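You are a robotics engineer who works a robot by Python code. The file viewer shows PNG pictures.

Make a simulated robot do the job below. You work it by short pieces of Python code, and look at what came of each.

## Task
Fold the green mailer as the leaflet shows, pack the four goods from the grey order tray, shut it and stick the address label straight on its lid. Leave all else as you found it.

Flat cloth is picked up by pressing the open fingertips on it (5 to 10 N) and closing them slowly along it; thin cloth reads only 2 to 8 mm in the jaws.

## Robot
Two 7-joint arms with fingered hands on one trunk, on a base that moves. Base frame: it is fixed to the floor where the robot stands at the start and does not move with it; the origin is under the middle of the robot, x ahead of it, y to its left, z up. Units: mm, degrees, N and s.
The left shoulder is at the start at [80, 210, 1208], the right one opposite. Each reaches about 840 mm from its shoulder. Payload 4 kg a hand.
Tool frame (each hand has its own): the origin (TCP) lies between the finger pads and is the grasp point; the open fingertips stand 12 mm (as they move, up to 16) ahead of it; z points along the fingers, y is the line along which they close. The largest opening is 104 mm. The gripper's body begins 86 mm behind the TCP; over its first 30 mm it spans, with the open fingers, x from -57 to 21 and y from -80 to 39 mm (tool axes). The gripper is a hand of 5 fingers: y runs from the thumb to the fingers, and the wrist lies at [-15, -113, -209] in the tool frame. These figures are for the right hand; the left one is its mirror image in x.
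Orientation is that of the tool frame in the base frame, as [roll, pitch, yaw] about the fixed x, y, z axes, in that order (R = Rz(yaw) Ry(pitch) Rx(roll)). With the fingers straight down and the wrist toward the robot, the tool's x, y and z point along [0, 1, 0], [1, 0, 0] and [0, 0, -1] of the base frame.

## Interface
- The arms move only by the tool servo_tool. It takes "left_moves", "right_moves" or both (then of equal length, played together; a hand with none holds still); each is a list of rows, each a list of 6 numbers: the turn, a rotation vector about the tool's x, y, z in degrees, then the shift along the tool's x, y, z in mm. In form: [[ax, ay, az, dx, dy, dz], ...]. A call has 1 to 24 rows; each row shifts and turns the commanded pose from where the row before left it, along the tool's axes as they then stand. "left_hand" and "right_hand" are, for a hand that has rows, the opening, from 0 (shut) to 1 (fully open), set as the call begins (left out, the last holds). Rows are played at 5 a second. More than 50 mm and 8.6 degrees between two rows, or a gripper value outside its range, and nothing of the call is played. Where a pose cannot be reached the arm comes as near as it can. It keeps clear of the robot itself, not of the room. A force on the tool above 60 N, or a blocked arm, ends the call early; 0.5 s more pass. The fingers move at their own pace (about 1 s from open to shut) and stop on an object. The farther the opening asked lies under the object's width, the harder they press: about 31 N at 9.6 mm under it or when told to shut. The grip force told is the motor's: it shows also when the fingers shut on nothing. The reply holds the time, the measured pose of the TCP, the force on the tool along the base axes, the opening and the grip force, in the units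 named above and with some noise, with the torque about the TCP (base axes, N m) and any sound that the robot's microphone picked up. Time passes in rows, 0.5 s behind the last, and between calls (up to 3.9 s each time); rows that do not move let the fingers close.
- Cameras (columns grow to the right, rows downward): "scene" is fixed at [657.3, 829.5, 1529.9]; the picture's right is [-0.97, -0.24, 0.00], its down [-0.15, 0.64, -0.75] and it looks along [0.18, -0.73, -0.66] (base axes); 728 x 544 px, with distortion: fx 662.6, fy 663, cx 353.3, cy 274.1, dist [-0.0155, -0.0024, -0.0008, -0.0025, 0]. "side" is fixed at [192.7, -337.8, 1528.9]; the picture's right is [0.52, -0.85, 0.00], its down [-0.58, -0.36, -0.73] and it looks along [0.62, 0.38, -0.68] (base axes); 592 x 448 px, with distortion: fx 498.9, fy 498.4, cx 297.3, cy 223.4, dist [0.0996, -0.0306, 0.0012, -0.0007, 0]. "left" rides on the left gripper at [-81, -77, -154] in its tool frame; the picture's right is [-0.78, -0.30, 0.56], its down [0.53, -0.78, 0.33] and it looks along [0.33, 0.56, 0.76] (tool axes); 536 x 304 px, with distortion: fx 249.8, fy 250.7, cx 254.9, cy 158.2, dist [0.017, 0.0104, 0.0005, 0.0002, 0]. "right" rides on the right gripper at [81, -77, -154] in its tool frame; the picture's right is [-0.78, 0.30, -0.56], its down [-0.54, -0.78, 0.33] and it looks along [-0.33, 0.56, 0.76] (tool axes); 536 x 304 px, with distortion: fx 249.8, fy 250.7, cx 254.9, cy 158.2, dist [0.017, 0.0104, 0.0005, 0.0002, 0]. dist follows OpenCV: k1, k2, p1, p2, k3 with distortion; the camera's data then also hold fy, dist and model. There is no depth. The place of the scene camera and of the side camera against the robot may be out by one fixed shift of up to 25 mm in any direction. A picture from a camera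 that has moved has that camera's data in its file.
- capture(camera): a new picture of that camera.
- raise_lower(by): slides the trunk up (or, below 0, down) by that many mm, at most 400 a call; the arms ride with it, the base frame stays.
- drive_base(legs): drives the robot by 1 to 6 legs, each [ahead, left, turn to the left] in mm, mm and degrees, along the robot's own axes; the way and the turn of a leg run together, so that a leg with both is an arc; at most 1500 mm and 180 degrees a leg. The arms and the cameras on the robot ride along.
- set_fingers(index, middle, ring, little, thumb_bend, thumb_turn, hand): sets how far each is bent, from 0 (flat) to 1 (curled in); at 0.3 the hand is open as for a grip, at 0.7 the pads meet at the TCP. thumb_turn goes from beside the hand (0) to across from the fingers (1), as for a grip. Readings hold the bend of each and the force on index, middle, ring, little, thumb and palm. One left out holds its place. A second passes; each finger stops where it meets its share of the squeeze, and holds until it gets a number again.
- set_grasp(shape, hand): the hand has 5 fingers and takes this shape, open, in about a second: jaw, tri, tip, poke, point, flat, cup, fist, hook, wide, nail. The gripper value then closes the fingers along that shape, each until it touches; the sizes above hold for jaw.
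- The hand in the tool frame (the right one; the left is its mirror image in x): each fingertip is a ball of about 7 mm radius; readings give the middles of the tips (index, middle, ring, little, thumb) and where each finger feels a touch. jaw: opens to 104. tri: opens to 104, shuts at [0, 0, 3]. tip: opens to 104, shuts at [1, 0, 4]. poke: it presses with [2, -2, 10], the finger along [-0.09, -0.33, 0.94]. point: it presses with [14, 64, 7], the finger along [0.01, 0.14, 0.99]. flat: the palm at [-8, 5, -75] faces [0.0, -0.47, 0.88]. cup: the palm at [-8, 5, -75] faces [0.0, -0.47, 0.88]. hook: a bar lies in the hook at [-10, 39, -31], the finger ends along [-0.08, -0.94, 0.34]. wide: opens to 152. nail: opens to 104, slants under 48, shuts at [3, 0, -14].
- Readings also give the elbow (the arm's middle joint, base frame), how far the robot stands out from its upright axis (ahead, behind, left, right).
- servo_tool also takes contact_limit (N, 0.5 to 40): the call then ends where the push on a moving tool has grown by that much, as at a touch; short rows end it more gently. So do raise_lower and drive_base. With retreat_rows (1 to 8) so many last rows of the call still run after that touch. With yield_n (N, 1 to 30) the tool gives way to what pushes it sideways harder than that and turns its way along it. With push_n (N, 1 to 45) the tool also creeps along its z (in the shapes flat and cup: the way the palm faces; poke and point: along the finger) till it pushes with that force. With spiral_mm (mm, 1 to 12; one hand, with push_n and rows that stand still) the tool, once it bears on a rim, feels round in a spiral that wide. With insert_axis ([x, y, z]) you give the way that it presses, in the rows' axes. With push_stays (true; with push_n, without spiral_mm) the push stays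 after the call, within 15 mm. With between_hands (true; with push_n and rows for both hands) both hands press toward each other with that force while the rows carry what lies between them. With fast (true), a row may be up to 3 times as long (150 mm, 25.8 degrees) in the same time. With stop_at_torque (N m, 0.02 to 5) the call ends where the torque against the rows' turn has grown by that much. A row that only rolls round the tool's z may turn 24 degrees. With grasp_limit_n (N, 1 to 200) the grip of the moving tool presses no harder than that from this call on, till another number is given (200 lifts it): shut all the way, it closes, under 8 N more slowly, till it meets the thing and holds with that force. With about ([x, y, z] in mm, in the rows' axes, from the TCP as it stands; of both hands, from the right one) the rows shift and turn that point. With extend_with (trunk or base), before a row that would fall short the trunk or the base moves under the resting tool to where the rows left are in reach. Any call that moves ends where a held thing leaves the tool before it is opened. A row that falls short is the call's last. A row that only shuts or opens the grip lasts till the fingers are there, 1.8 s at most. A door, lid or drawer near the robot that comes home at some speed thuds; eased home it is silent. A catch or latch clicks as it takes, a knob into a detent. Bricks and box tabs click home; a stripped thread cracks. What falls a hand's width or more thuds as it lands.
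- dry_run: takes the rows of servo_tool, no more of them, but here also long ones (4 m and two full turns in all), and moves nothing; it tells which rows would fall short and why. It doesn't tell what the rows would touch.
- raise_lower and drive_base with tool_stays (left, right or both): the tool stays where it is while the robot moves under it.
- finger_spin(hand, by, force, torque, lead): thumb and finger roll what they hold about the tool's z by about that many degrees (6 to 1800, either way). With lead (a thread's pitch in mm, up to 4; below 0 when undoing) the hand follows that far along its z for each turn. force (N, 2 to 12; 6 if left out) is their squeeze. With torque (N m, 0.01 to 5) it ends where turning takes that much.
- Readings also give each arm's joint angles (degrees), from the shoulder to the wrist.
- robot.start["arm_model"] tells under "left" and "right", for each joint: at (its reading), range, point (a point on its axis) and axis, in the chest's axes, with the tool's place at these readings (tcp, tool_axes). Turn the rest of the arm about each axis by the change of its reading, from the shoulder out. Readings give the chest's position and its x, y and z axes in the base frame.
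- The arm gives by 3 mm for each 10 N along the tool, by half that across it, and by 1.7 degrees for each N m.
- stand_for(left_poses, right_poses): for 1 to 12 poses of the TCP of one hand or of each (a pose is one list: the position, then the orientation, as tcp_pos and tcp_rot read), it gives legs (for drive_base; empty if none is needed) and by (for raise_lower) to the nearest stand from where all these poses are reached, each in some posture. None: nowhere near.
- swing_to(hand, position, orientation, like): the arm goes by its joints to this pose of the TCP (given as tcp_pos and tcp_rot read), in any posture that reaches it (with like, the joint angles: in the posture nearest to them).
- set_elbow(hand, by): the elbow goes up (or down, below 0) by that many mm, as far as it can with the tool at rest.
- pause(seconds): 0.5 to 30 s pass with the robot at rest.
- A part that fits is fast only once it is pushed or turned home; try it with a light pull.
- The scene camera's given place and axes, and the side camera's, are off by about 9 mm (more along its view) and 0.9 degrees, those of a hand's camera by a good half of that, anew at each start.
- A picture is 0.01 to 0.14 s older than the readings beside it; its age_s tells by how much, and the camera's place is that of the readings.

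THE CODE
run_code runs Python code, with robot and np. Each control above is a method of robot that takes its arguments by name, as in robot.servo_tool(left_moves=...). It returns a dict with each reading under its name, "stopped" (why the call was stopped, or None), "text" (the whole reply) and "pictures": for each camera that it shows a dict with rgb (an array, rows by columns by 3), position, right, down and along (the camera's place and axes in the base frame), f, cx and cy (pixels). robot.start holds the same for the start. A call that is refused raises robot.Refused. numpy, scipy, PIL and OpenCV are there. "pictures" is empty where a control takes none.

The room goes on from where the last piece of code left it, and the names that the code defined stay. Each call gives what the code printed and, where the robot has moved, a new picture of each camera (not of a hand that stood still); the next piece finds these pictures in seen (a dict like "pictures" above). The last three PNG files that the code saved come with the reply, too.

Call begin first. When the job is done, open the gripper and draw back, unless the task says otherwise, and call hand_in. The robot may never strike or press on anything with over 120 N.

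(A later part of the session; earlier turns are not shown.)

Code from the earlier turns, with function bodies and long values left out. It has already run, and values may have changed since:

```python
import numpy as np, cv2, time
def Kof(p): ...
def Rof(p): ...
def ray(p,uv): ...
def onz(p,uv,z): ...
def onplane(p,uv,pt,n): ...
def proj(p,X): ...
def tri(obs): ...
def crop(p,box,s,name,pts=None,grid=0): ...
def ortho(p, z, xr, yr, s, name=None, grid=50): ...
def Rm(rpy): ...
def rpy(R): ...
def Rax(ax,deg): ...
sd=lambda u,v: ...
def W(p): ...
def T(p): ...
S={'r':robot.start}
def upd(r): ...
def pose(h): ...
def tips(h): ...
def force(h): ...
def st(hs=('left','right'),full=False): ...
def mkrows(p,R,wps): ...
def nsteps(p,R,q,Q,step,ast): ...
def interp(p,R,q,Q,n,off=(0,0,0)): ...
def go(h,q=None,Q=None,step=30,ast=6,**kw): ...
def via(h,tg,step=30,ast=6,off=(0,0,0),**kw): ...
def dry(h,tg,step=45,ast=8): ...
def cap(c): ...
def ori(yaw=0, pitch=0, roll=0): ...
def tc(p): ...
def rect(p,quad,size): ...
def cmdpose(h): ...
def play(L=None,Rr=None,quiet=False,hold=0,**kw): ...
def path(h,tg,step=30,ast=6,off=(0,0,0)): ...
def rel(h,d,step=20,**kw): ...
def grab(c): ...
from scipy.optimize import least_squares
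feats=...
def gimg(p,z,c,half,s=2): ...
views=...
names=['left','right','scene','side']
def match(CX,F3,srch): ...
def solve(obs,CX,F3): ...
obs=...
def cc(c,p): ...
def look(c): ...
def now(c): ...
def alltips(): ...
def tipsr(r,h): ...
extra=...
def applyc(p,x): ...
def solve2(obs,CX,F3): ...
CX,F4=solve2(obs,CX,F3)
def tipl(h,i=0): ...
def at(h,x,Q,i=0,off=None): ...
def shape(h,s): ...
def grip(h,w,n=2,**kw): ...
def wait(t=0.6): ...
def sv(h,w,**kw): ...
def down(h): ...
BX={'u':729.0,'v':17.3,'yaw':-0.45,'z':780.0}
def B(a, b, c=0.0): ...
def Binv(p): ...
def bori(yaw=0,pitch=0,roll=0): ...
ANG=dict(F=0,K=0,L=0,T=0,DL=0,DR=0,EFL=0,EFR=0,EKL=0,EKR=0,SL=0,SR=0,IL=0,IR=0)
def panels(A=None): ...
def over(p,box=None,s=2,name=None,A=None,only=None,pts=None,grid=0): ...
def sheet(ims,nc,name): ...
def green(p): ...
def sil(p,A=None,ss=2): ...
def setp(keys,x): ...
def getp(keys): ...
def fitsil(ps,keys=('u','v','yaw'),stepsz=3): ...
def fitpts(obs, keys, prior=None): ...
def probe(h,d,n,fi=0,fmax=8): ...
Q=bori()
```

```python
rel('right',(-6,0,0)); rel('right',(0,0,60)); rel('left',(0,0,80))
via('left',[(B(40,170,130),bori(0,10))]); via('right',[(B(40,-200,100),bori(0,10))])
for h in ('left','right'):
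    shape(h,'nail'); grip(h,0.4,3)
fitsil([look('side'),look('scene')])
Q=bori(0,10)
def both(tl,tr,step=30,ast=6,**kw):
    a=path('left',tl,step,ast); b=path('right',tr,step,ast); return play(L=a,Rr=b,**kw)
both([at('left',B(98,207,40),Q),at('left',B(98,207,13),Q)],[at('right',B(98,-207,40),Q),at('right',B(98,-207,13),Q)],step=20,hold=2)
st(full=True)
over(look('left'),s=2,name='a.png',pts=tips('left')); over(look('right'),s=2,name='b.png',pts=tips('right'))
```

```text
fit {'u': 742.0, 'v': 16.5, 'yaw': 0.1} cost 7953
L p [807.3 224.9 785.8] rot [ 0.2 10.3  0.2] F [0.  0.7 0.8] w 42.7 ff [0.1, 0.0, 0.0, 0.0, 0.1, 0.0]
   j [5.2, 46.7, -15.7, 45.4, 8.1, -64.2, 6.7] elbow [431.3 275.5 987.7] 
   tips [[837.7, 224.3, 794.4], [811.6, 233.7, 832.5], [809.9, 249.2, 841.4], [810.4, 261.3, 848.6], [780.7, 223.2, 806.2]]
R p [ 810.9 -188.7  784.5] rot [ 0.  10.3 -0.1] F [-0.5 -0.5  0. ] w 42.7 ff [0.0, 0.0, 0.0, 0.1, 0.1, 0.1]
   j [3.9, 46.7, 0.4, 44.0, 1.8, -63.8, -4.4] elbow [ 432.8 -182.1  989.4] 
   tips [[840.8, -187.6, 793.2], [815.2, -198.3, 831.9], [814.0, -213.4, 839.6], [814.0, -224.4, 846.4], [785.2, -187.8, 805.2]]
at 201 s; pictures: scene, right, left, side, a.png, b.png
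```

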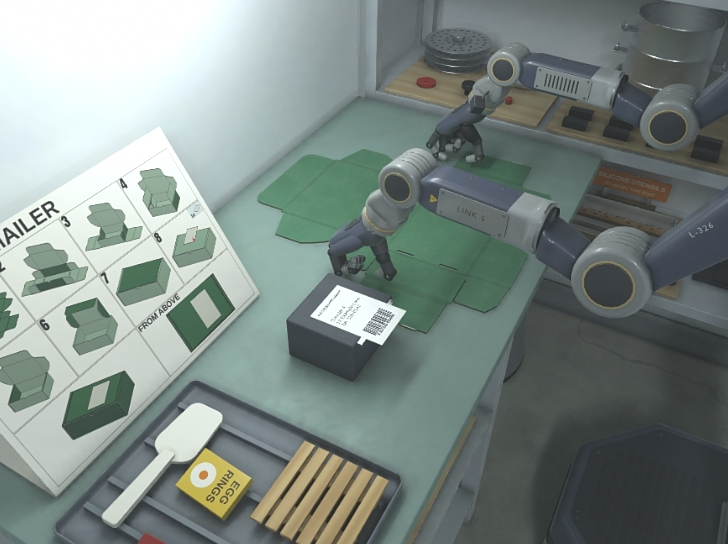

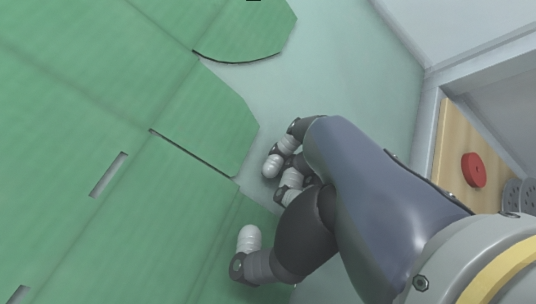

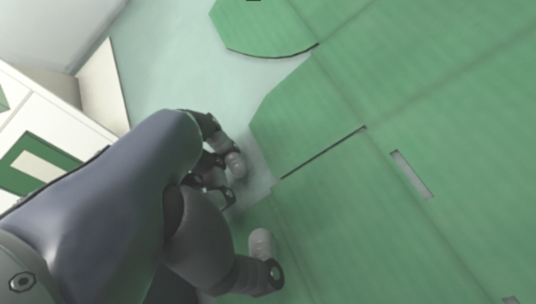

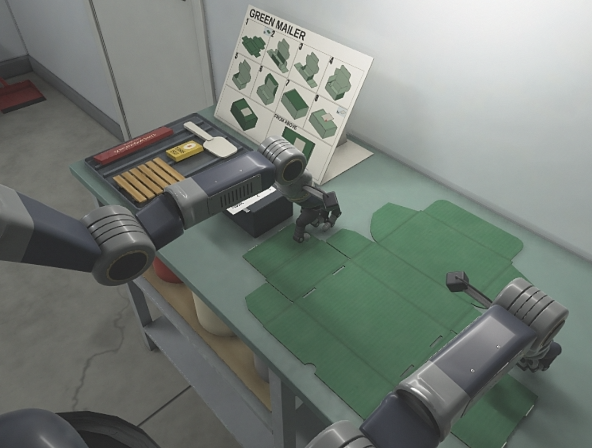

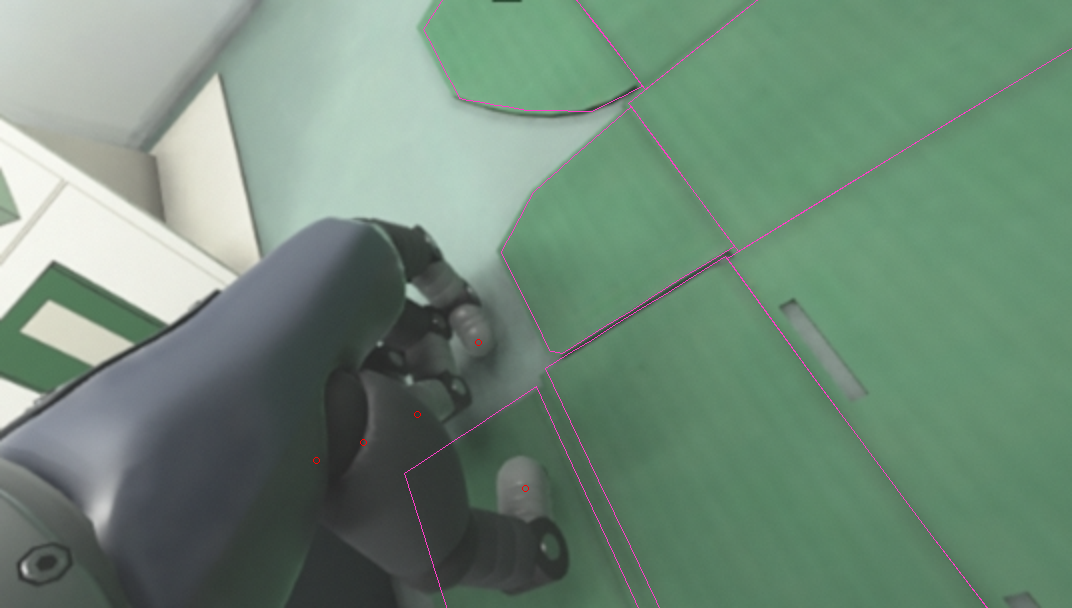

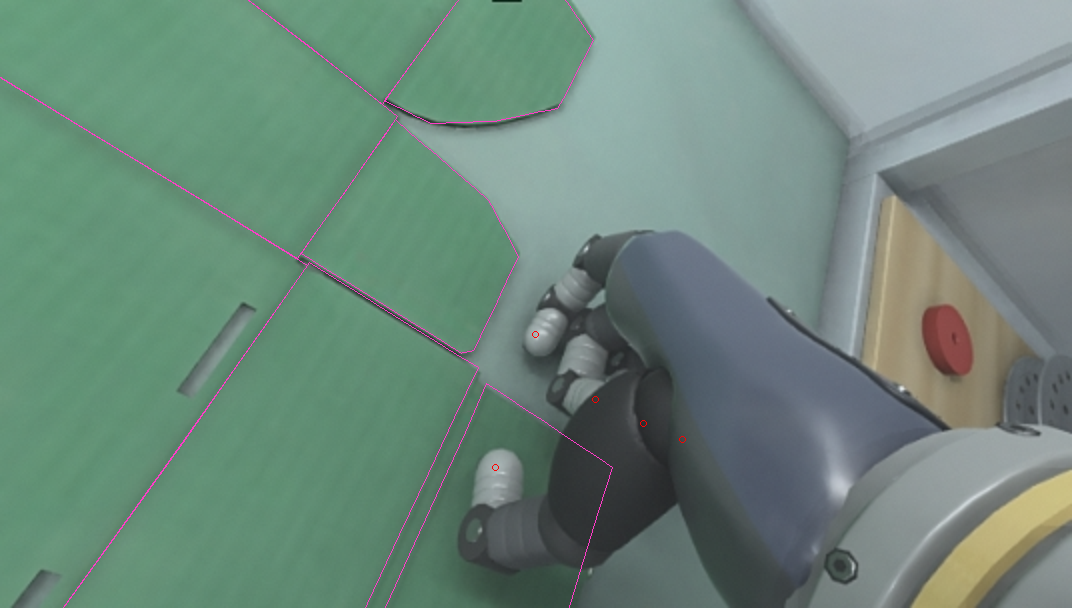

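```python
def relb(dl,dr,step=20,**kw):
    pl,Rl=cmdpose('left'); pr,Rr_=cmdpose('right')
    return both([(pl+np.array(dl,float),Rl)],[(pr+np.array(dr,float),Rr_)],step,**kw)
relb((2,0,-4),(-1,0,-3),step=2,push_n=1.5,hold=6); st(full=True)
relb((-55,0,0),(-55,0,0),step=4,push_n=1.5,hold=1); st(full=True)
BX['u']-=38; fitsil([look('side'),look('scene')])
over(look('side'),(200,170,560,448),3,'b.png',pts=alltips())
```

```text
L p [809.7 225.3 779.3] rot [ 0.2 10.1  0.1] F [ 0.  -0.1  1.3] w 42.7 ff [1.7, 0.0, 0.0, 0.0, 0.0, 0.1]
   j [4.9, 46.8, -15.7, 43.7, 8.1, -62.6, 6.7] elbow [433.9 275.1 987.8] 
   tips [[840.1, 224.7, 788.0], [813.8, 234.1, 826.0], [812.1, 249.6, 834.9], [812.6, 261.7, 842.1], [783.0, 223.7, 799.6]]
R p [ 809.6 -190.6  777.5] rot [ 0.1 10.1 -0.2] F [1.2 0.1 3.3] w 41.5 ff [2.5, 0.0, 0.1, 0.0, 0.1, 0.1]
   j [3.9, 46.3, 0.5, 43.6, 1.8, -62.9, -4.4] elbow [ 432.1 -182.7  987.2] 
   tips [[839.5, -189.7, 786.3], [813.8, -200.3, 824.9], [812.6, -215.5, 832.6], [812.5, -226.5, 839.4], [783.9, -189.8, 798.1]]
L p [754.1 225.9 778.1] rot [ 0.3 10.3  0.2] F [0.4 0.3 0.6] w 42.0 ff [0.5, 0.1, 0.1, 0.0, 0.0, 0.0]
   j [7.7, 35.0, -16.3, 63.0, 5.7, -70.1, 7.3] elbow [383.1 279.3 953.6] 
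   tips [[784.6, 225.2, 786.7], [758.4, 234.5, 824.8], [756.8, 250.1, 833.7], [757.3, 262.2, 840.9], [727.6, 224.2, 798.5]]
R p [ 753.3 -190.6  779.3] rot [ 0.1 10.2 -0.2] F [0.9 0.1 0.4] w 42.0 ff [1.0, 0.0, 0.0, 0.1, 0.0, 0.1]
   j [4.2, 34.4, 0.6, 62.6, 1.9, -70.2, -4.7] elbow [ 383.5 -183.6  953.2] 
   tips [[783.2, -189.6, 788.0], [757.5, -200.3, 826.7], [756.3, -215.4, 834.4], [756.3, -226.4, 841.2], [727.6, -189.8, 800.0]]
fit {'u': 707.3, 'v': 15.5, 'yaw': 0.1} cost 11145
at 207 s; pictures: scene, right, left, side, b.png
```

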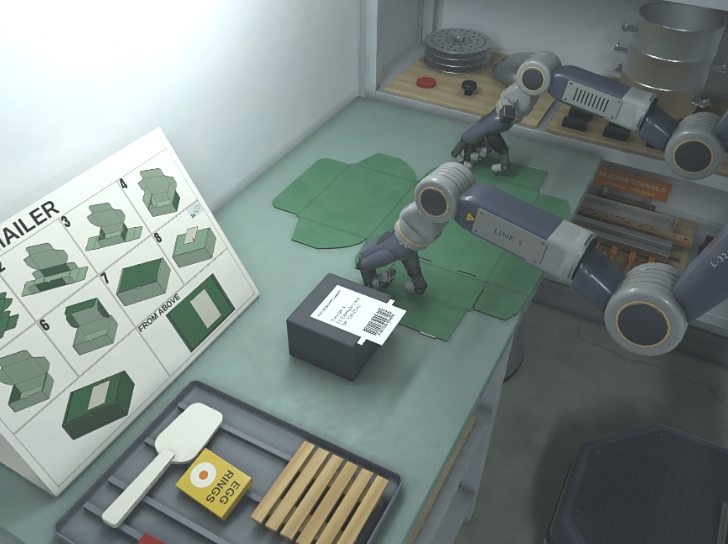

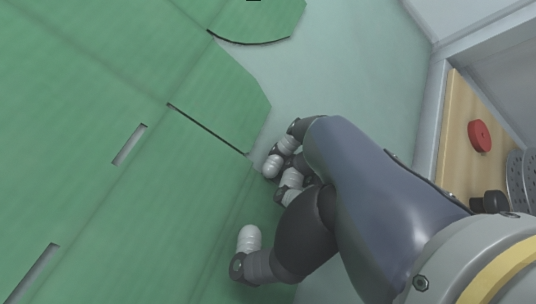

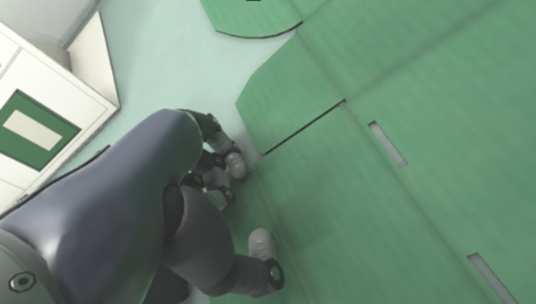

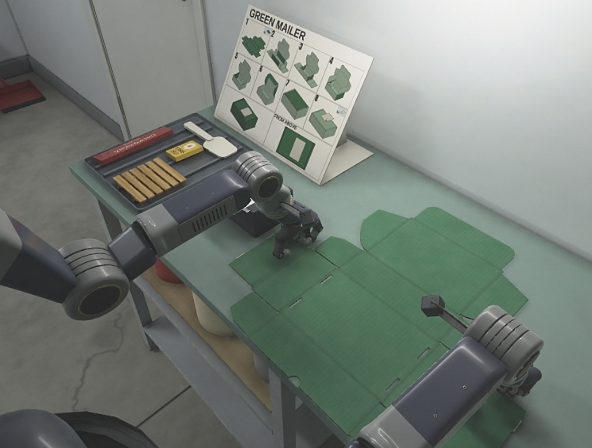

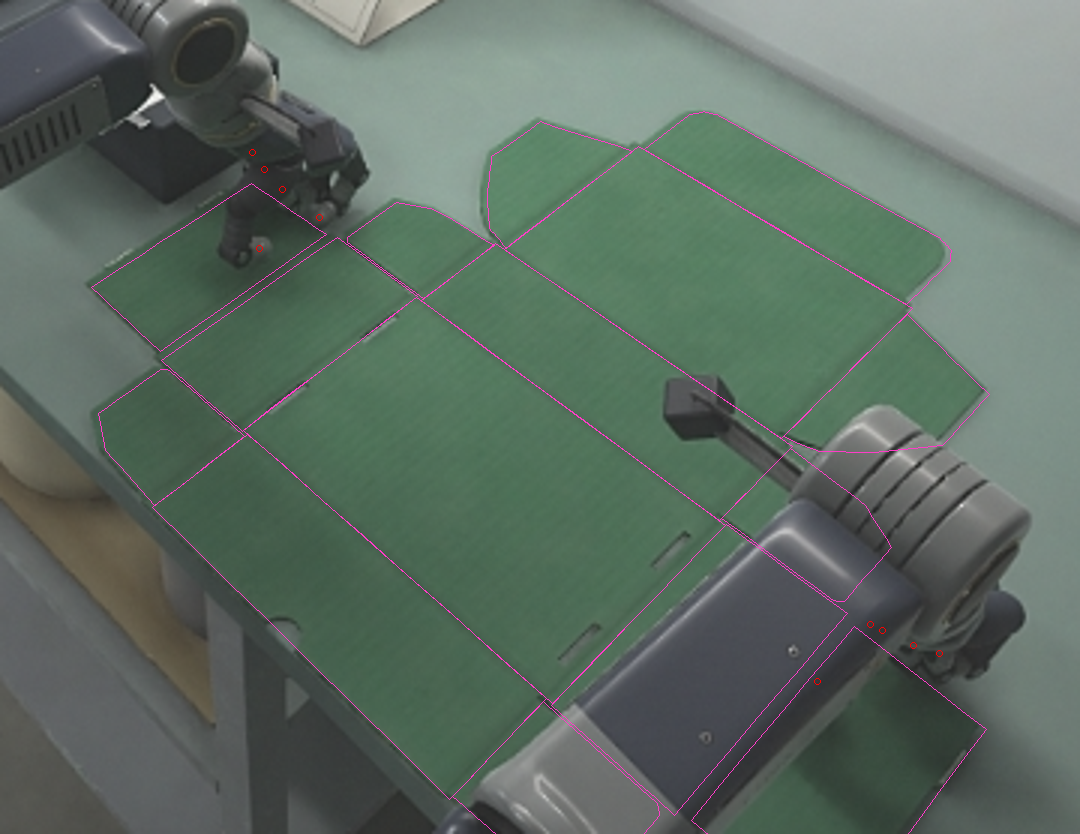

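```python
relb((-97,0,0),(-96,0,0),step=5,push_n=1.5,hold=1); st(full=True)
relb((8,0,0),(8,0,0),step=5); relb((0,0,110),(0,0,110)); 
relb((-40,40,40),(-40,0,40))
BX['u']-=97; fitsil([look('side'),look('left'),look('right')])
over(look('side'),(150,170,560,448),3,'b.png',pts=alltips())
over(look('scene'),(250,120,650,400),3,'a.png',pts=alltips())
```

```text
L p [656.  224.6 779. ] rot [ 0.2 10.2  0.2] F [0.2 0.1 1.2] w 42.7 ff [1.1, 0.0, 0.1, 0.1, 0.0, 0.1]
   j [11.2, 16.6, -16.5, 87.7, 1.8, -76.8, 5.9] elbow [295.6 266.7 912.4] 
   tips [[686.4, 224.0, 787.6], [660.2, 233.4, 825.7], [658.5, 249.0, 834.6], [659.0, 261.0, 841.8], [629.4, 223.0, 799.3]]
R p [ 657.6 -192.   777.4] rot [ 0.1 10.2 -0.2] F [-0.1  0.6 -0.2] w 42.0 ff [0.8, 0.0, 0.0, 0.0, 0.0, 0.0]
   j [5.0, 16.6, 1.0, 87.1, 2.5, -76.9, -5.8] elbow [ 293.9 -174.3  915.4] 
   tips [[687.5, -191.1, 786.1], [661.8, -201.7, 824.8], [660.6, -216.8, 832.5], [660.6, -227.9, 839.3], [631.9, -191.2, 798.1]]
fit {'u': 609.2, 'v': 17.0, 'yaw': 0.0} cost 8289
at 215 s; pictures: scene, right, left, side, b.png, a.png
```

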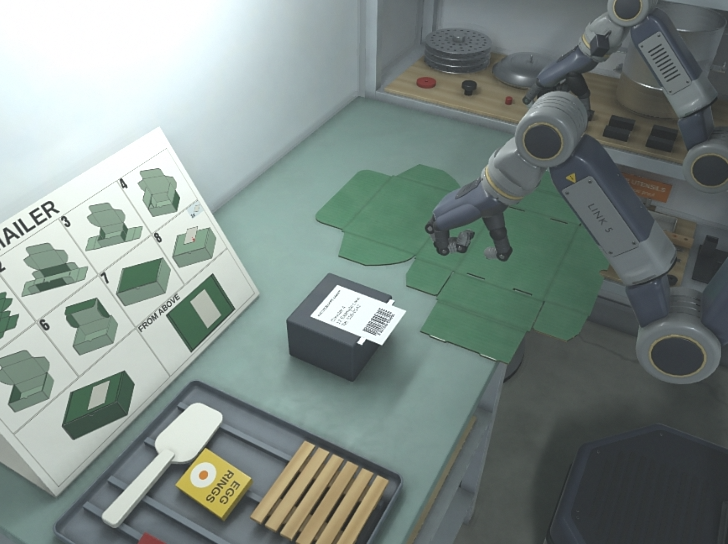

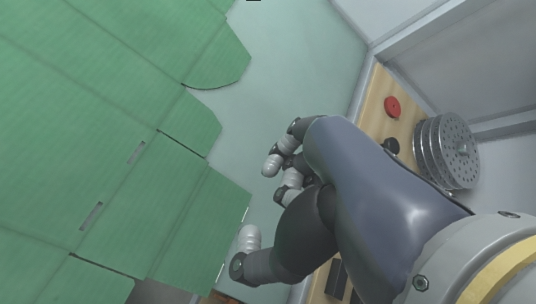

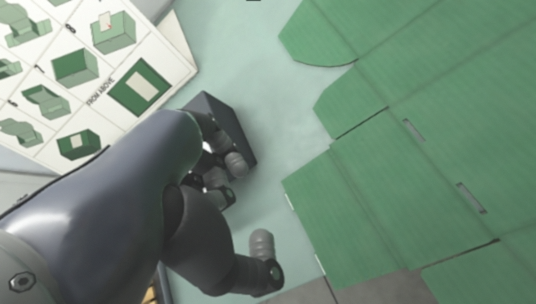

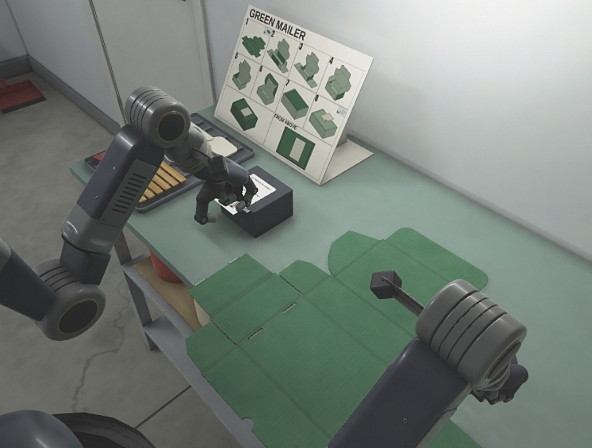

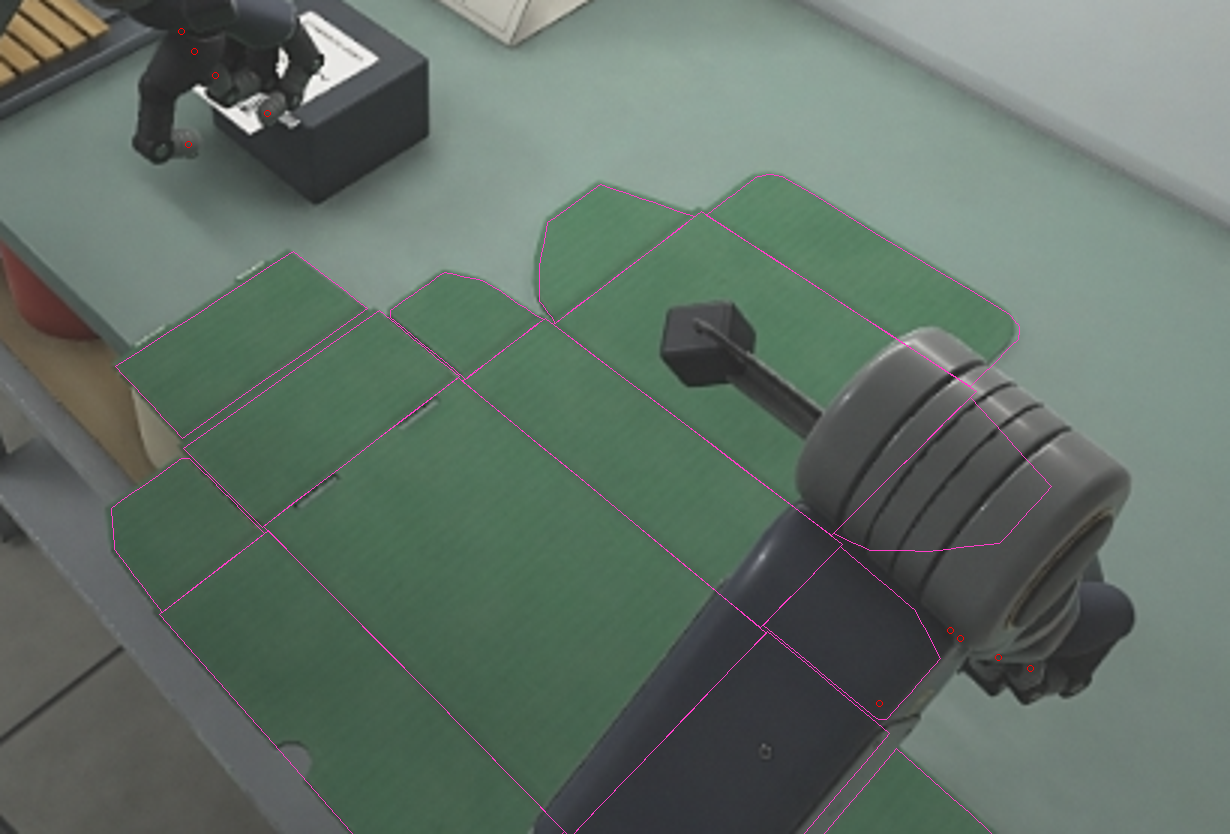

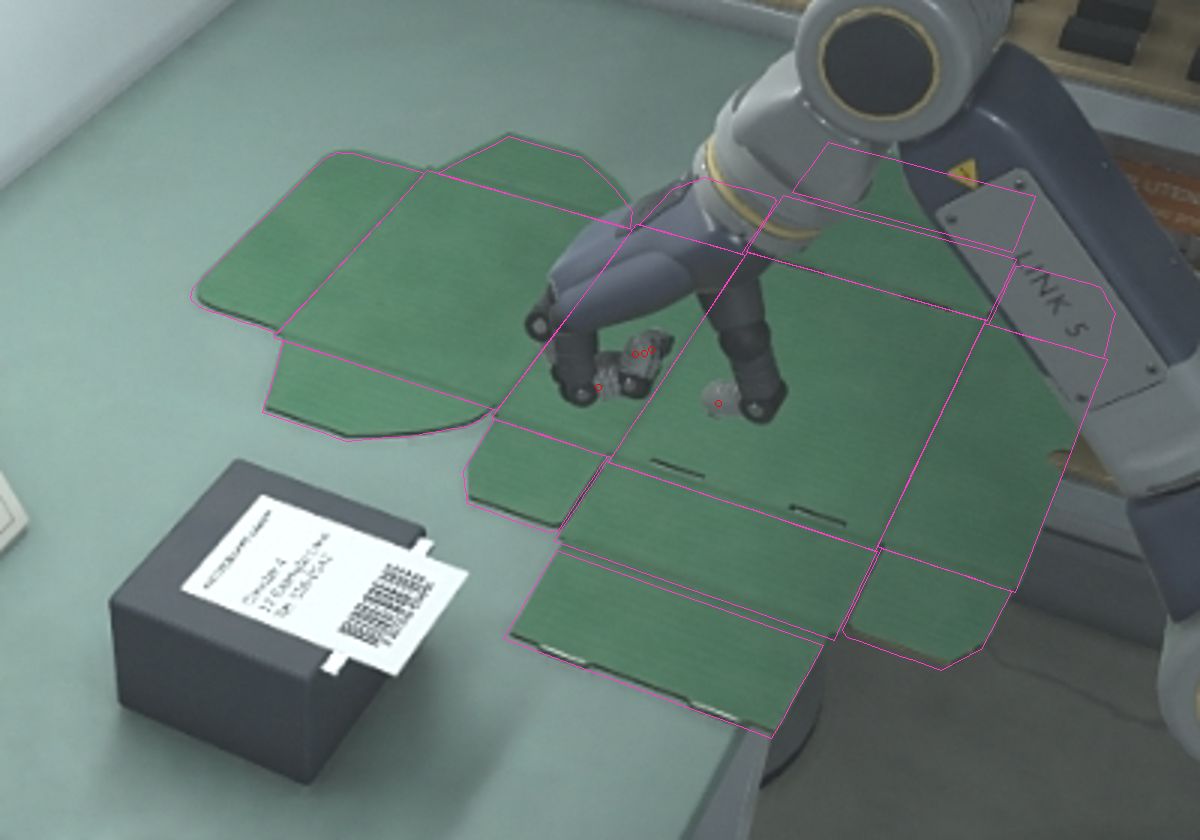

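```python
import inspect
def solve3(obs,CX,F3,zz):
    nv=len(views); nf=len(feats)*2
    O=[([j for ii,j,uv in obs if ii==i],np.array([uv for ii,j,uv in obs if ii==i])) for i in range(nv)]
    def res(x,v=False):
        C={n:x[9*k:9*k+9] for k,n in enumerate(names)}; F=np.c_[x[36:36+nf].reshape(-1,2),np.full(len(feats),zz)]
        V=x[36+nf:].reshape(-1,6); out=[]
        for i,(c,p) in enumerate(views):
            pp=applyc(applyc(p,C[c]),V[i]*(1 if c in('left','right') else 0))
            out.append((proj(pp,F[O[i][0]])-O[i][1]).ravel()*2)
        ex=[(proj(applyc(p,C[c]),X)-np.array(uv)).ravel()*1.0 for c,p,X,uv in extra]
        if v: print('feat rms',np.concatenate(out).std()/2,'tips',ex)
        pri=[C[n]/np.array(([.5,.5,.5,4,4,7] if k<2 else [1,1,1,18,18,18])+[.7,2,2]) for k,n in enumerate(names)]
        return np.concatenate(out+ex+pri+[(V/np.array([.12,.12,.12,.8,.8,.8])).ravel()])
    x0=np.concatenate([CX[n] for n in names]+[F3.ravel(),np.zeros(6*nv)])
    s=least_squares(res,x0,loss='soft_l1',f_scale=2.0); res(s.x,True); print(s.cost)
    return {n:s.x[9*k:9*k+9] for k,n in enumerate(names)},s.x[36:36+nf].reshape(-1,2)
CX,F5=solve3(obs,CX,F4,780.7)
print({k:v.round(2).tolist() for k,v in CX.items()}); print((F5-F4).mean(0))
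upd(robot.drive_base(legs=[[-130,0,0]])); upd(robot.raise_lower(by=60)); print(T([*S['r']['robot x, y, heading'][:2],0]),S['r']['robot x, y, heading'][2]); st(full=True)
fitsil([look('side'),look('scene')])
shape('left','tri'); upd(robot.set_fingers(index=0.95,hand='right'))
Q=bori(-70,-3)
via('left',[(B(30,55,120),Q),(B(30,55,18),Q)])
r=rel('left',(0,0,-1),push_n=14,push_stays=True,hold=8)
Q=bori()
via('right',[at('right',B(-175,-65,100),Q,4),at('right',B(-175,-65,-12),Q,4),at('right',B(-140,-65,-12),Q,4)],step=15,hold=2); st(full=True)
```

```text
feat rms 0.29401557710470494 tips [array([-0.6, -0. , -1.2, -0.3, -0.5, -2.1,  0.4, -4.1]), array([2.9, 1.2, 1.3, 2.9]), array([ 0.2,  0. , -0.8,  0. ]), array([-1.3,  2.1,  0.3,  0.3])]
89.30300571742328
{'left': [0.38, 0.11, 0.07, -4.5, -0.57, 0.32, 0.23, -0.88, 0.21], 'right': [0.31, 0.13, 0.02, 4.07, -3.34, -11.63, -0.16, -1.23, -0.76], 'scene': [-0.31, 0.08, -0.09, 0.35, 9.24, 19.55, 0.09, 0.27, 0.31], 'side': [0.17, 0.07, -0.17, 5.67, 14.22, 3.73, -0.18, -1.95, -0.39]}
[ 1.1 -0.2]
[16.  40.5  0. ] -15.1
L p [493.7 266.3 987.9] rot [ 0.2 10.3  0.1] F [-0.1 -0.   0.2] w 42.5 ff [0.0, 0.0, 0.1, 0.0, 0.0, 0.0]
   j [15.1, 27.3, -12.1, 107.1, 6.9, -106.8, 0.8] elbow [209.5 283.2 995. ] 
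   tips [[523.4, 265.5, 996.5], [498.0, 275.0, 1034.6], [496.3, 290.6, 1043.5], [496.9, 302.6, 1050.7], [467.1, 264.6, 1008.3]]
R p [ 494.3 -191.6  985.6] rot [ 0.1 10.3 -0.2] F [-0.4 -0.5  0.5] w 42.7 ff [0.0, 0.1, 0.1, 0.1, 0.1, 0.0]
   j [5.4, 27.0, 1.2, 106.6, 2.5, -106.9, -5.1] elbow [ 216.1 -180.6  993.5] 
   tips [[524.3, -190.6, 994.3], [498.6, -201.3, 1033.0], [497.4, -216.4, 1040.7], [497.4, -227.4, 1047.5], [468.6, -190.7, 1006.3]]
fit {'u': 608.0, 'v': 14.8, 'yaw': 0.6} cost 8074
L p [641.   68.9 792.3] rot [  0.6  -2.1 -69.5] F [ 2.4  2.2 12.9] w 94.5 ff [0.0, 0.1, 0.0, 0.1, 12.8, 0.0]
   j [-4.5, 52.4, -13.3, 20.1, 51.3, -57.1, -78.3] elbow [ 322.6  235.9 1072.3] 
   tips [[653.0, 12.3, 790.7], [669.2, 16.6, 791.7], [660.2, 86.0, 847.3], [671.1, 91.1, 854.5], [623.0, 127.9, 790.3]]
R p [497.1 -51.4 756.8] rot [-0.1 -0.7  0.5] F [-7.2 -1.4  9.3] w 24.0 ff [0.0, 9.0, 0.0, 0.0, 1.5, 0.0]
   j [-10.5, 4.3, -10.1, 81.0, -15.1, -50.5, 26.2] elbow [ 101.1 -174.1  966.6] 
   tips [[484.7, -45.8, 805.3], [491.4, -60.6, 805.9], [490.0, -76.0, 811.6], [488.8, -87.0, 818.3], [466.5, -50.5, 771.3]]
at 232 s; pictures: scene, right, left, side
```

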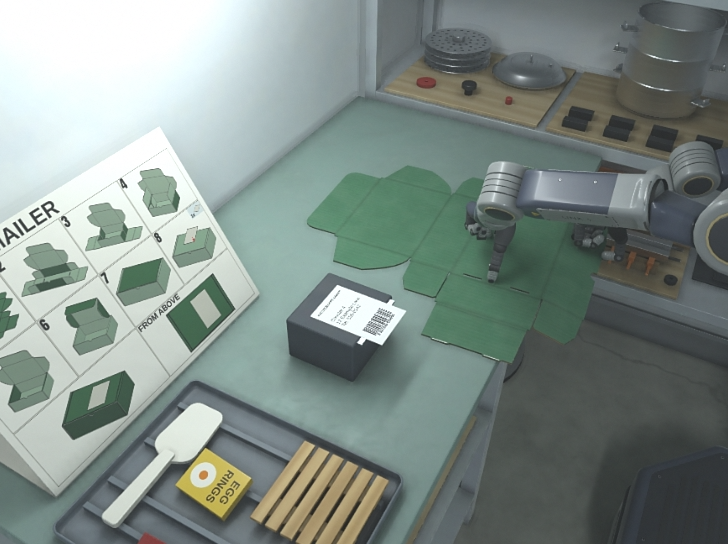

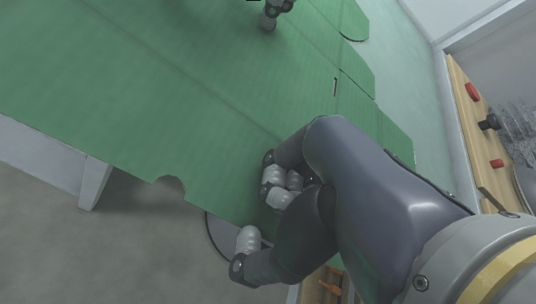

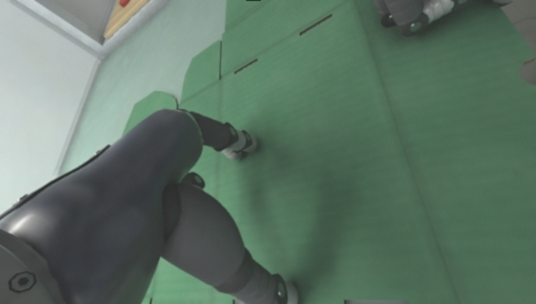

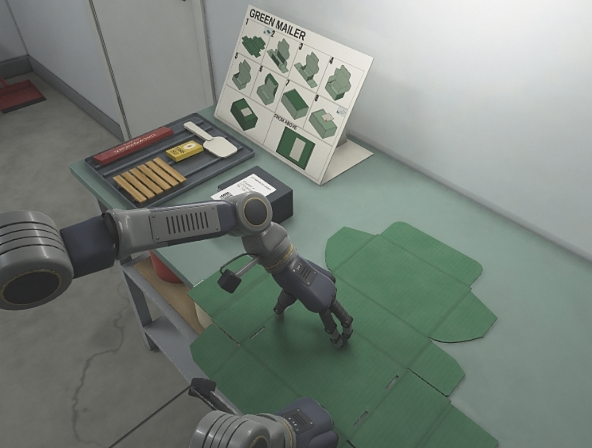

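```python
t=tips('right')[4]; o=tipl('right',4)
via('right',[at('right',t+[-2,0,-2],bori(0,-25),4)],ast=4,off=o,hold=2); st(full=True)
BX['yaw']=5; fitsil([look('side'),look('scene'),look('left')])
over(look('side'),(150,170,560,448),3,'b.png',pts=alltips())
over(look('right'),s=2,name='a.png',pts=alltips())
```

```text
stopped: stopped in row 4 (right hand): the held thing left the tool; the commanded pose is now the measured one
STOPPED: stopped in row 4 (right hand): the held thing left the tool; the commanded pose is now the measured one
L p [643.   68.9 790.9] rot [  0.7  -2.4 -69.5] F [ 3.8  1.7 12.4] w 97.9 ff [0.1, 2.2, 0.0, 0.1, 10.8, 0.0]
   j [-4.4, 52.5, -13.1, 20.1, 51.7, -57.1, -79.1] elbow [ 321.7  237.1 1067.3] 
   tips [[655.0, 12.3, 789.6], [671.7, 16.3, 789.4], [661.9, 86.2, 845.9], [672.8, 91.3, 853.2], [618.9, 125.0, 787.2]]
R p [500.8 -51.3 756.3] rot [ 0.1 -6.6  0.3] F [ 0.7 -0.   1. ] w 23.9 ff [0.1, 1.4, 0.1, 0.1, 0.2, 0.0]
   j [-10.9, 0.6, -10.3, 82.5, -20.9, -43.2, 31.2] elbow [  82.5 -177.1  967.2] 
   tips [[483.4, -45.9, 803.3], [491.3, -60.5, 802.3], [487.9, -76.2, 809.9], [486.0, -87.2, 816.4], [470.9, -50.8, 768.1]]
fit {'u': 619.6, 'v': 16.2, 'yaw': 3.5} cost 21656
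at 235 s; pictures: scene, right, left, side, b.png, a.png
```

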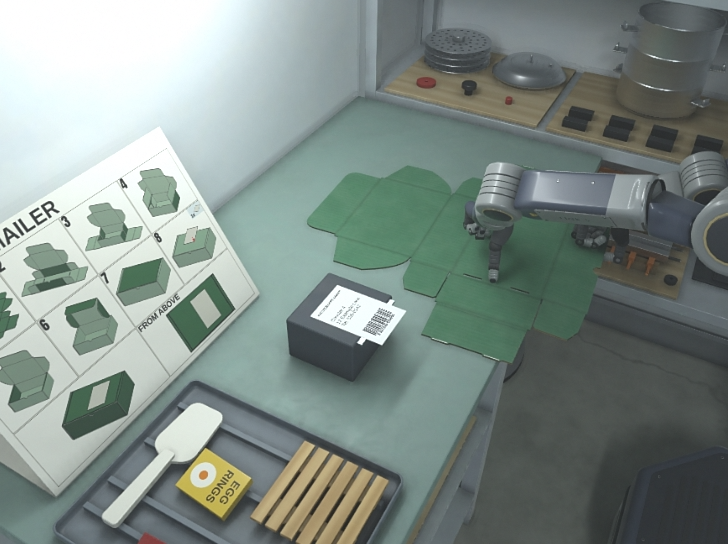

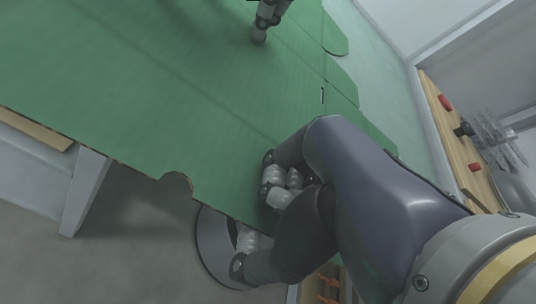

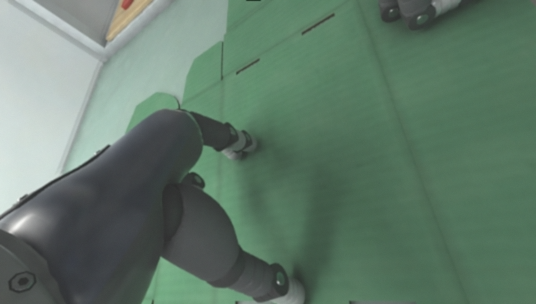

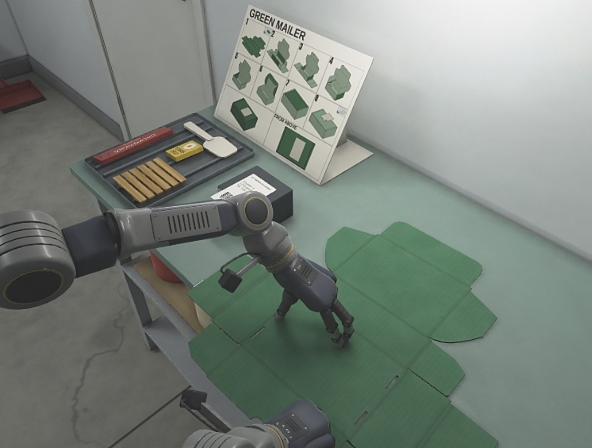

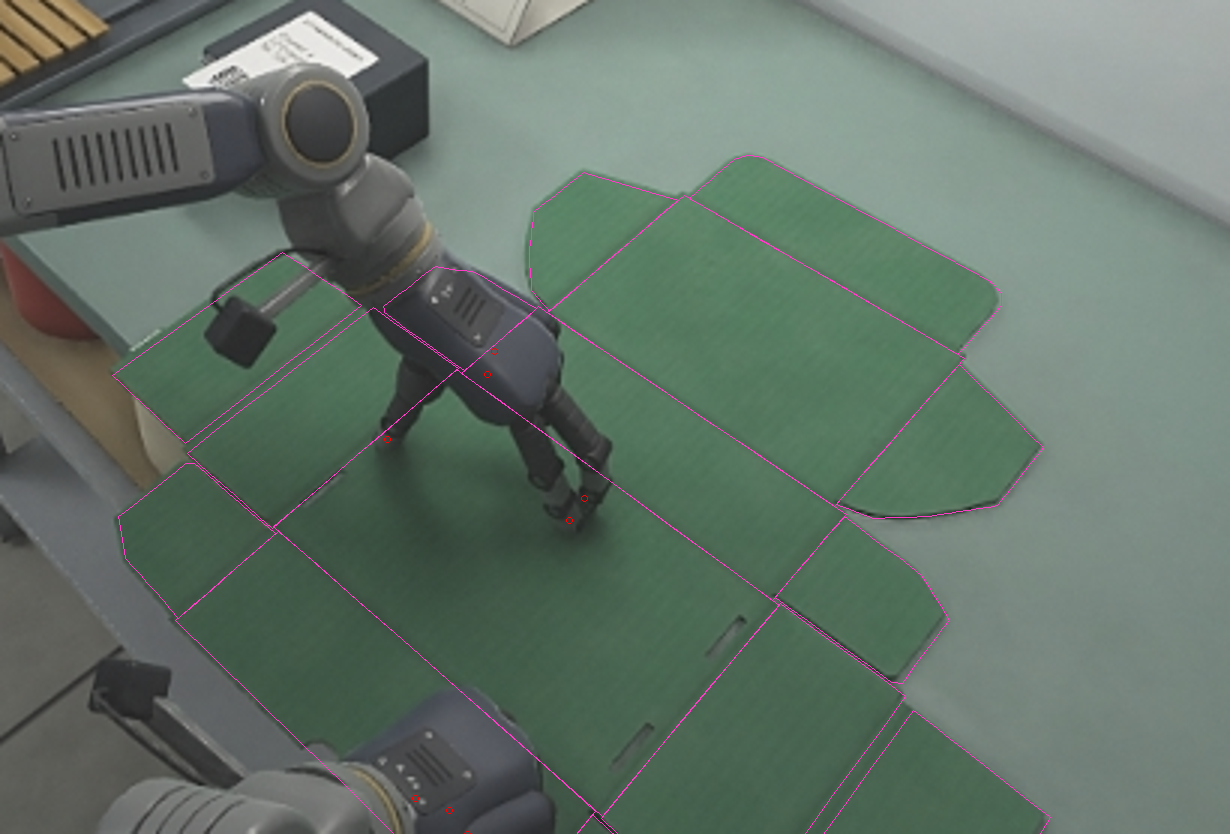

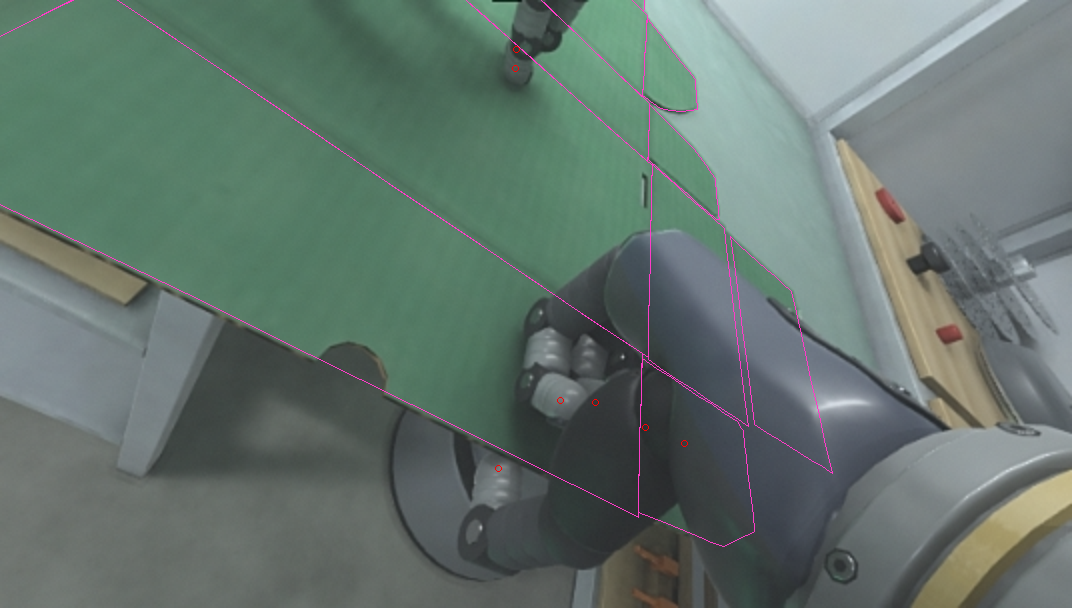

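```python
h7=r'''
def holddown(h,tcp,yaw,N=14,pitch=-1.8,up=60,roll=0):
    Q=bori(yaw,pitch,roll)
    if up: via(h,[(B(tcp[0],tcp[1],up),Q)])
    via(h,[(B(tcp[0],tcp[1],17),Q)])
    rel(h,(0,0,-1),push_n=N,push_stays=True,hold=7)
    for i in range(3):
        ff=S['r'][h+'_finger forces']; d=ff[4]-sum(ff[:4])
        if abs(d)<0.45*N: break
        p,R=cmdpose(h); go(h,p,R@Rax('x',d*0.16),push_n=N,push_stays=True,hold=4)
    print('hold',S['r'][h+'_finger forces'],force(h))
def arcF(th,r,b,off=8.5):   # ball middle for the front wall at angle th
    c,s=np.cos(np.radians(th)),np.sin(np.radians(th))
    return B(-77-r*c-off*s,b,r*s-off*c)
def rep(h,fi,tag=''):
    o='left' if h=='right' else 'right'
    print(tag,'tip',Binv(tips(h)[fi]),'F',force(h),S['r'][h+'_finger forces'],'| other',force(o))
'''
open('h7.py','w').write(h7); exec(h7)
t=tips('right')[4]; o=tipl('right',4)
via('right',[at('right',t+[0,0,-2],bori(0,-25),4)],ast=4,off=o,hold=2); st('right',True)
rel('left',(0,0,30))
upd(robot.raise_lower(by=-50,tool_stays='both')); st(full=True)
holddown('left',(20,55),-65,up=0)
via('right',[at('right',arcF(-3,63,-65),bori(0,-25),4)],step=5,hold=2); rep('right',4,-3)
for th in (5,10,20,30,45):
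    via('right',[at('right',arcF(th,63,-65),bori(0,-25+th*0.25),4)],step=5,hold=3); rep('right',4,th)
over(look('right'),s=2,name='a.png',pts=alltips(),A=dict(F=45))
```

```text
R p [502.2 -49.5 764.8] rot [  0.2 -25.2   3.4] F [-0.6  1.  -0.9] w 23.9 ff [0.0, 0.0, 0.0, 0.0, 0.1, 0.0]
   j [-8.4, -8.0, -12.7, 80.9, -55.9, -19.7, 61.1] elbow [  38.  -182.1  974.2] 
   tips [[470.5, -46.0, 803.9], [479.2, -60.1, 805.4], [474.4, -76.1, 811.4], [471.1, -87.4, 817.0], [470.2, -50.8, 766.5]]
L p [637.   68.9 813.4] rot [  0.   -2.8 -69.1] F [-0.6 -0.6  0.3] w 97.4 ff [0.1, 0.0, 0.1, 0.1, 0.0, 0.1]
   j [-1.1, 48.8, -15.4, 40.6, 47.2, -68.8, -65.6] elbow [ 312.3  250.4 1004.7] 
   tips [[649.3, 12.4, 812.6], [665.1, 16.6, 812.3], [656.3, 87.0, 868.1], [667.2, 92.3, 875.1], [615.8, 123.7, 808.6]]
R p [502.1 -50.2 766.4] rot [  0.2 -25.2   3.4] F [-0.3  1.   0. ] w 23.9 ff [0.0, 0.0, 0.1, 0.0, 0.0, 0.0]
   j [-11.9, -9.5, -9.8, 91.8, -40.2, -26.5, 44.3] elbow [  32.4 -188.4  926.8] 
   tips [[470.4, -46.6, 805.5], [479.1, -60.7, 807.0], [474.3, -76.8, 813.0], [471.0, -88.0, 818.6], [470.0, -51.4, 768.1]]
hold [0.1, 4.9, 0.0, 0.0, 10.6, 0.0] [-5.1  2.3 15.5]
-3 tip [-140.5  -65.2   -9.6] F [-0.2 -0.8 -0.4] [0.0, 0.1, 0.0, 0.1, 0.1, 0.1] | other [-2.8  1.5 13.3]
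5 tip [-140.5  -65.5   -5.3] F [ 0.1  0.  -0.4] [0.0, 0.1, 0.0, 0.0, 1.1, 0.0] | other [-3.   1.3 13.3]
10 tip [-141.4  -64.6    1.8] F [-0.1  0.3 -2.6] [0.0, 0.0, 0.0, 0.0, 2.3, 0.0] | other [-3.6  2.  14.1]
20 tip [-139.5  -64.5   11.1] F [-1.  -1.5 -4. ] [0.1, 0.0, 0.1, 0.1, 4.0, 0.0] | other [-2.2  2.5 13.8]
30 tip [-135.   -65.4   22.2] F [-1.7 -1.5 -5.1] [0.0, 0.0, 0.0, 0.1, 4.8, 0.0] | other [-2.2  1.9 15.1]
45 tip [-130.5  -66.7   37.4] F [-3.  -0.5 -3.7] [0.1, 0.1, 0.0, 0.0, 4.6, 0.1] | other [-0.7  2.1 14.6]
at 253 s; pictures: scene, right, left, side, a.png
```

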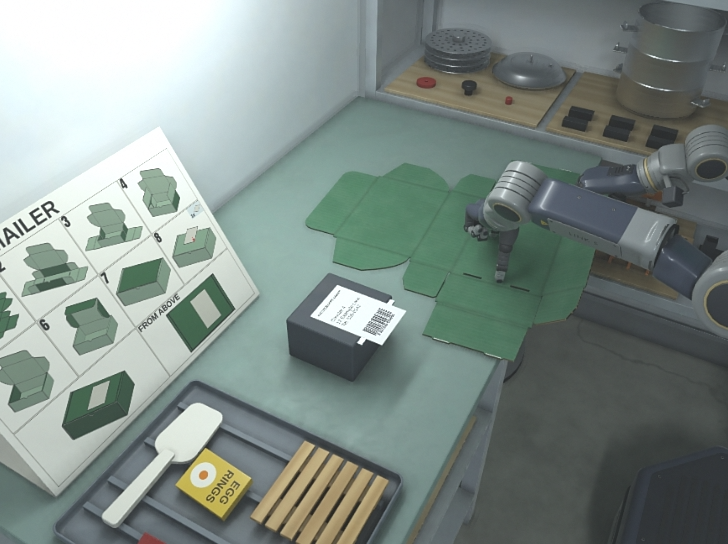

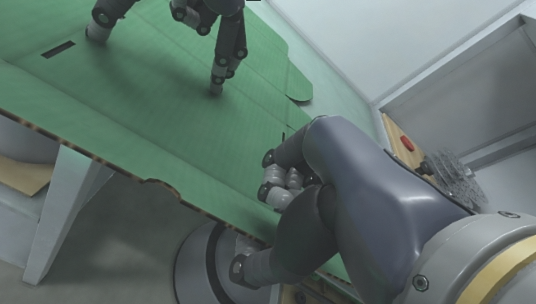

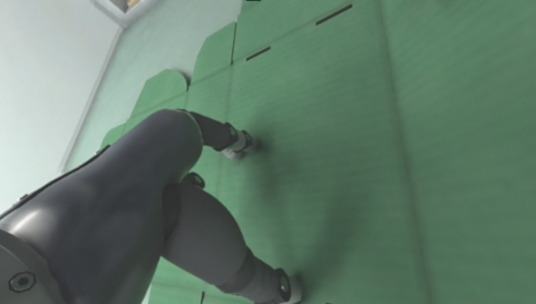

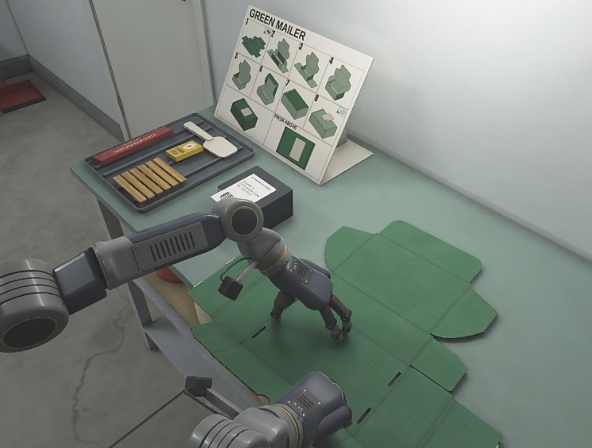

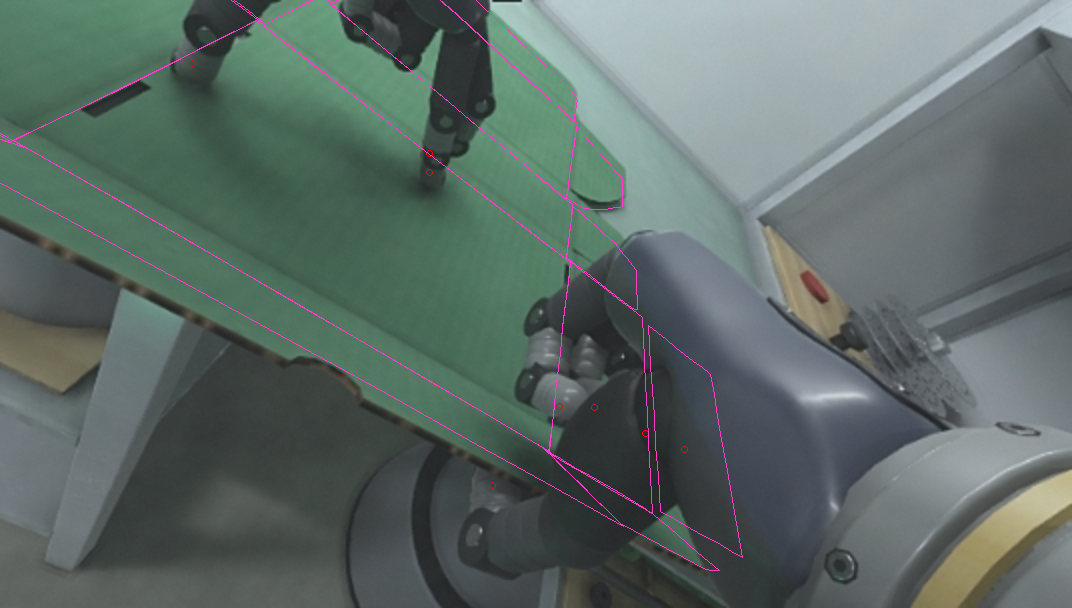

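```python
for th in (35,25,15,5):
    via('right',[at('right',arcF(th,63,-65),bori(0,-25+th*0.25),4)],step=5,hold=3); rep('right',4,th)
rel('left',(0,0,25))
ANG['F']=10; fitsil([look('side'),look('scene')])
holddown('left',(8,22),-78,N=20,pitch=-1,up=35)
st(full=True)
over(look('right'),s=2,name='a.png',pts=alltips())
```

```text
35 tip [-130.1  -64.8   29.8] F [-0.3 -1.6 -2.6] [0.0, 0.0, 0.1, 0.0, 2.8, 0.0] | other [-0.6  1.1 14.1]
25 tip [-137.7  -64.8   18.2] F [ 0.1  0.3 -1.2] [0.0, 0.0, 0.0, 0.0, 1.0, 0.0] | other [-1.4  0.6 13.9]
15 tip [-141.2  -65.6   11.1] F [ 0.  -1.2  0.6] [0.1, 0.0, 0.0, 0.0, 0.1, 0.1] | other [-2.5  1.  15.5]
5 tip [-138.8  -66.    -3.3] F [-1.4 -0.4  1.4] [0.1, 0.0, 0.0, 0.0, 0.1, 0.0] | other [-2.2  1.1 14. ]
fit {'u': 620.3, 'v': 17.2, 'yaw': 3.8} cost 11907
hold [0.0, 12.3, 0.0, 0.0, 8.8, 0.1] [-4.2  3.2 21.4]
L p [628.2  39.2 791.3] rot [  0.7  -2.1 -74.6] F [-4.2  3.2 21.4] w 103.0 ff [0.0, 12.3, 0.0, 0.0, 8.8, 0.1]
   j [-5.5, 51.1, -15.4, 32.5, 48.8, -65.7, -71.5] elbow [ 318.4  235.5 1012.5] 
   tips [[635.1, -18.2, 789.7], [652.6, -16.0, 789.6], [648.7, 54.5, 846.4], [660.0, 58.6, 853.6], [611.6, 98.0, 788.6]]
R p [517.7 -55.1 774.8] rot [ -0.1 -24.    3.6] F [-1.  -0.4 -0.2] w 24.1 ff [0.0, 0.0, 0.0, 0.0, 0.1, 0.1]
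   j [-12.5, -6.2, -7.3, 91.8, -31.1, -29.1, 34.9] elbow [  43.2 -180.5  922.2] 
   tips [[485.9, -51.2, 815.3], [495.5, -65.4, 815.9], [490.9, -81.4, 822.2], [487.8, -92.6, 827.8], [484.4, -56.7, 776.4]]
at 266 s; pictures: scene, right, left, side, a.png
```

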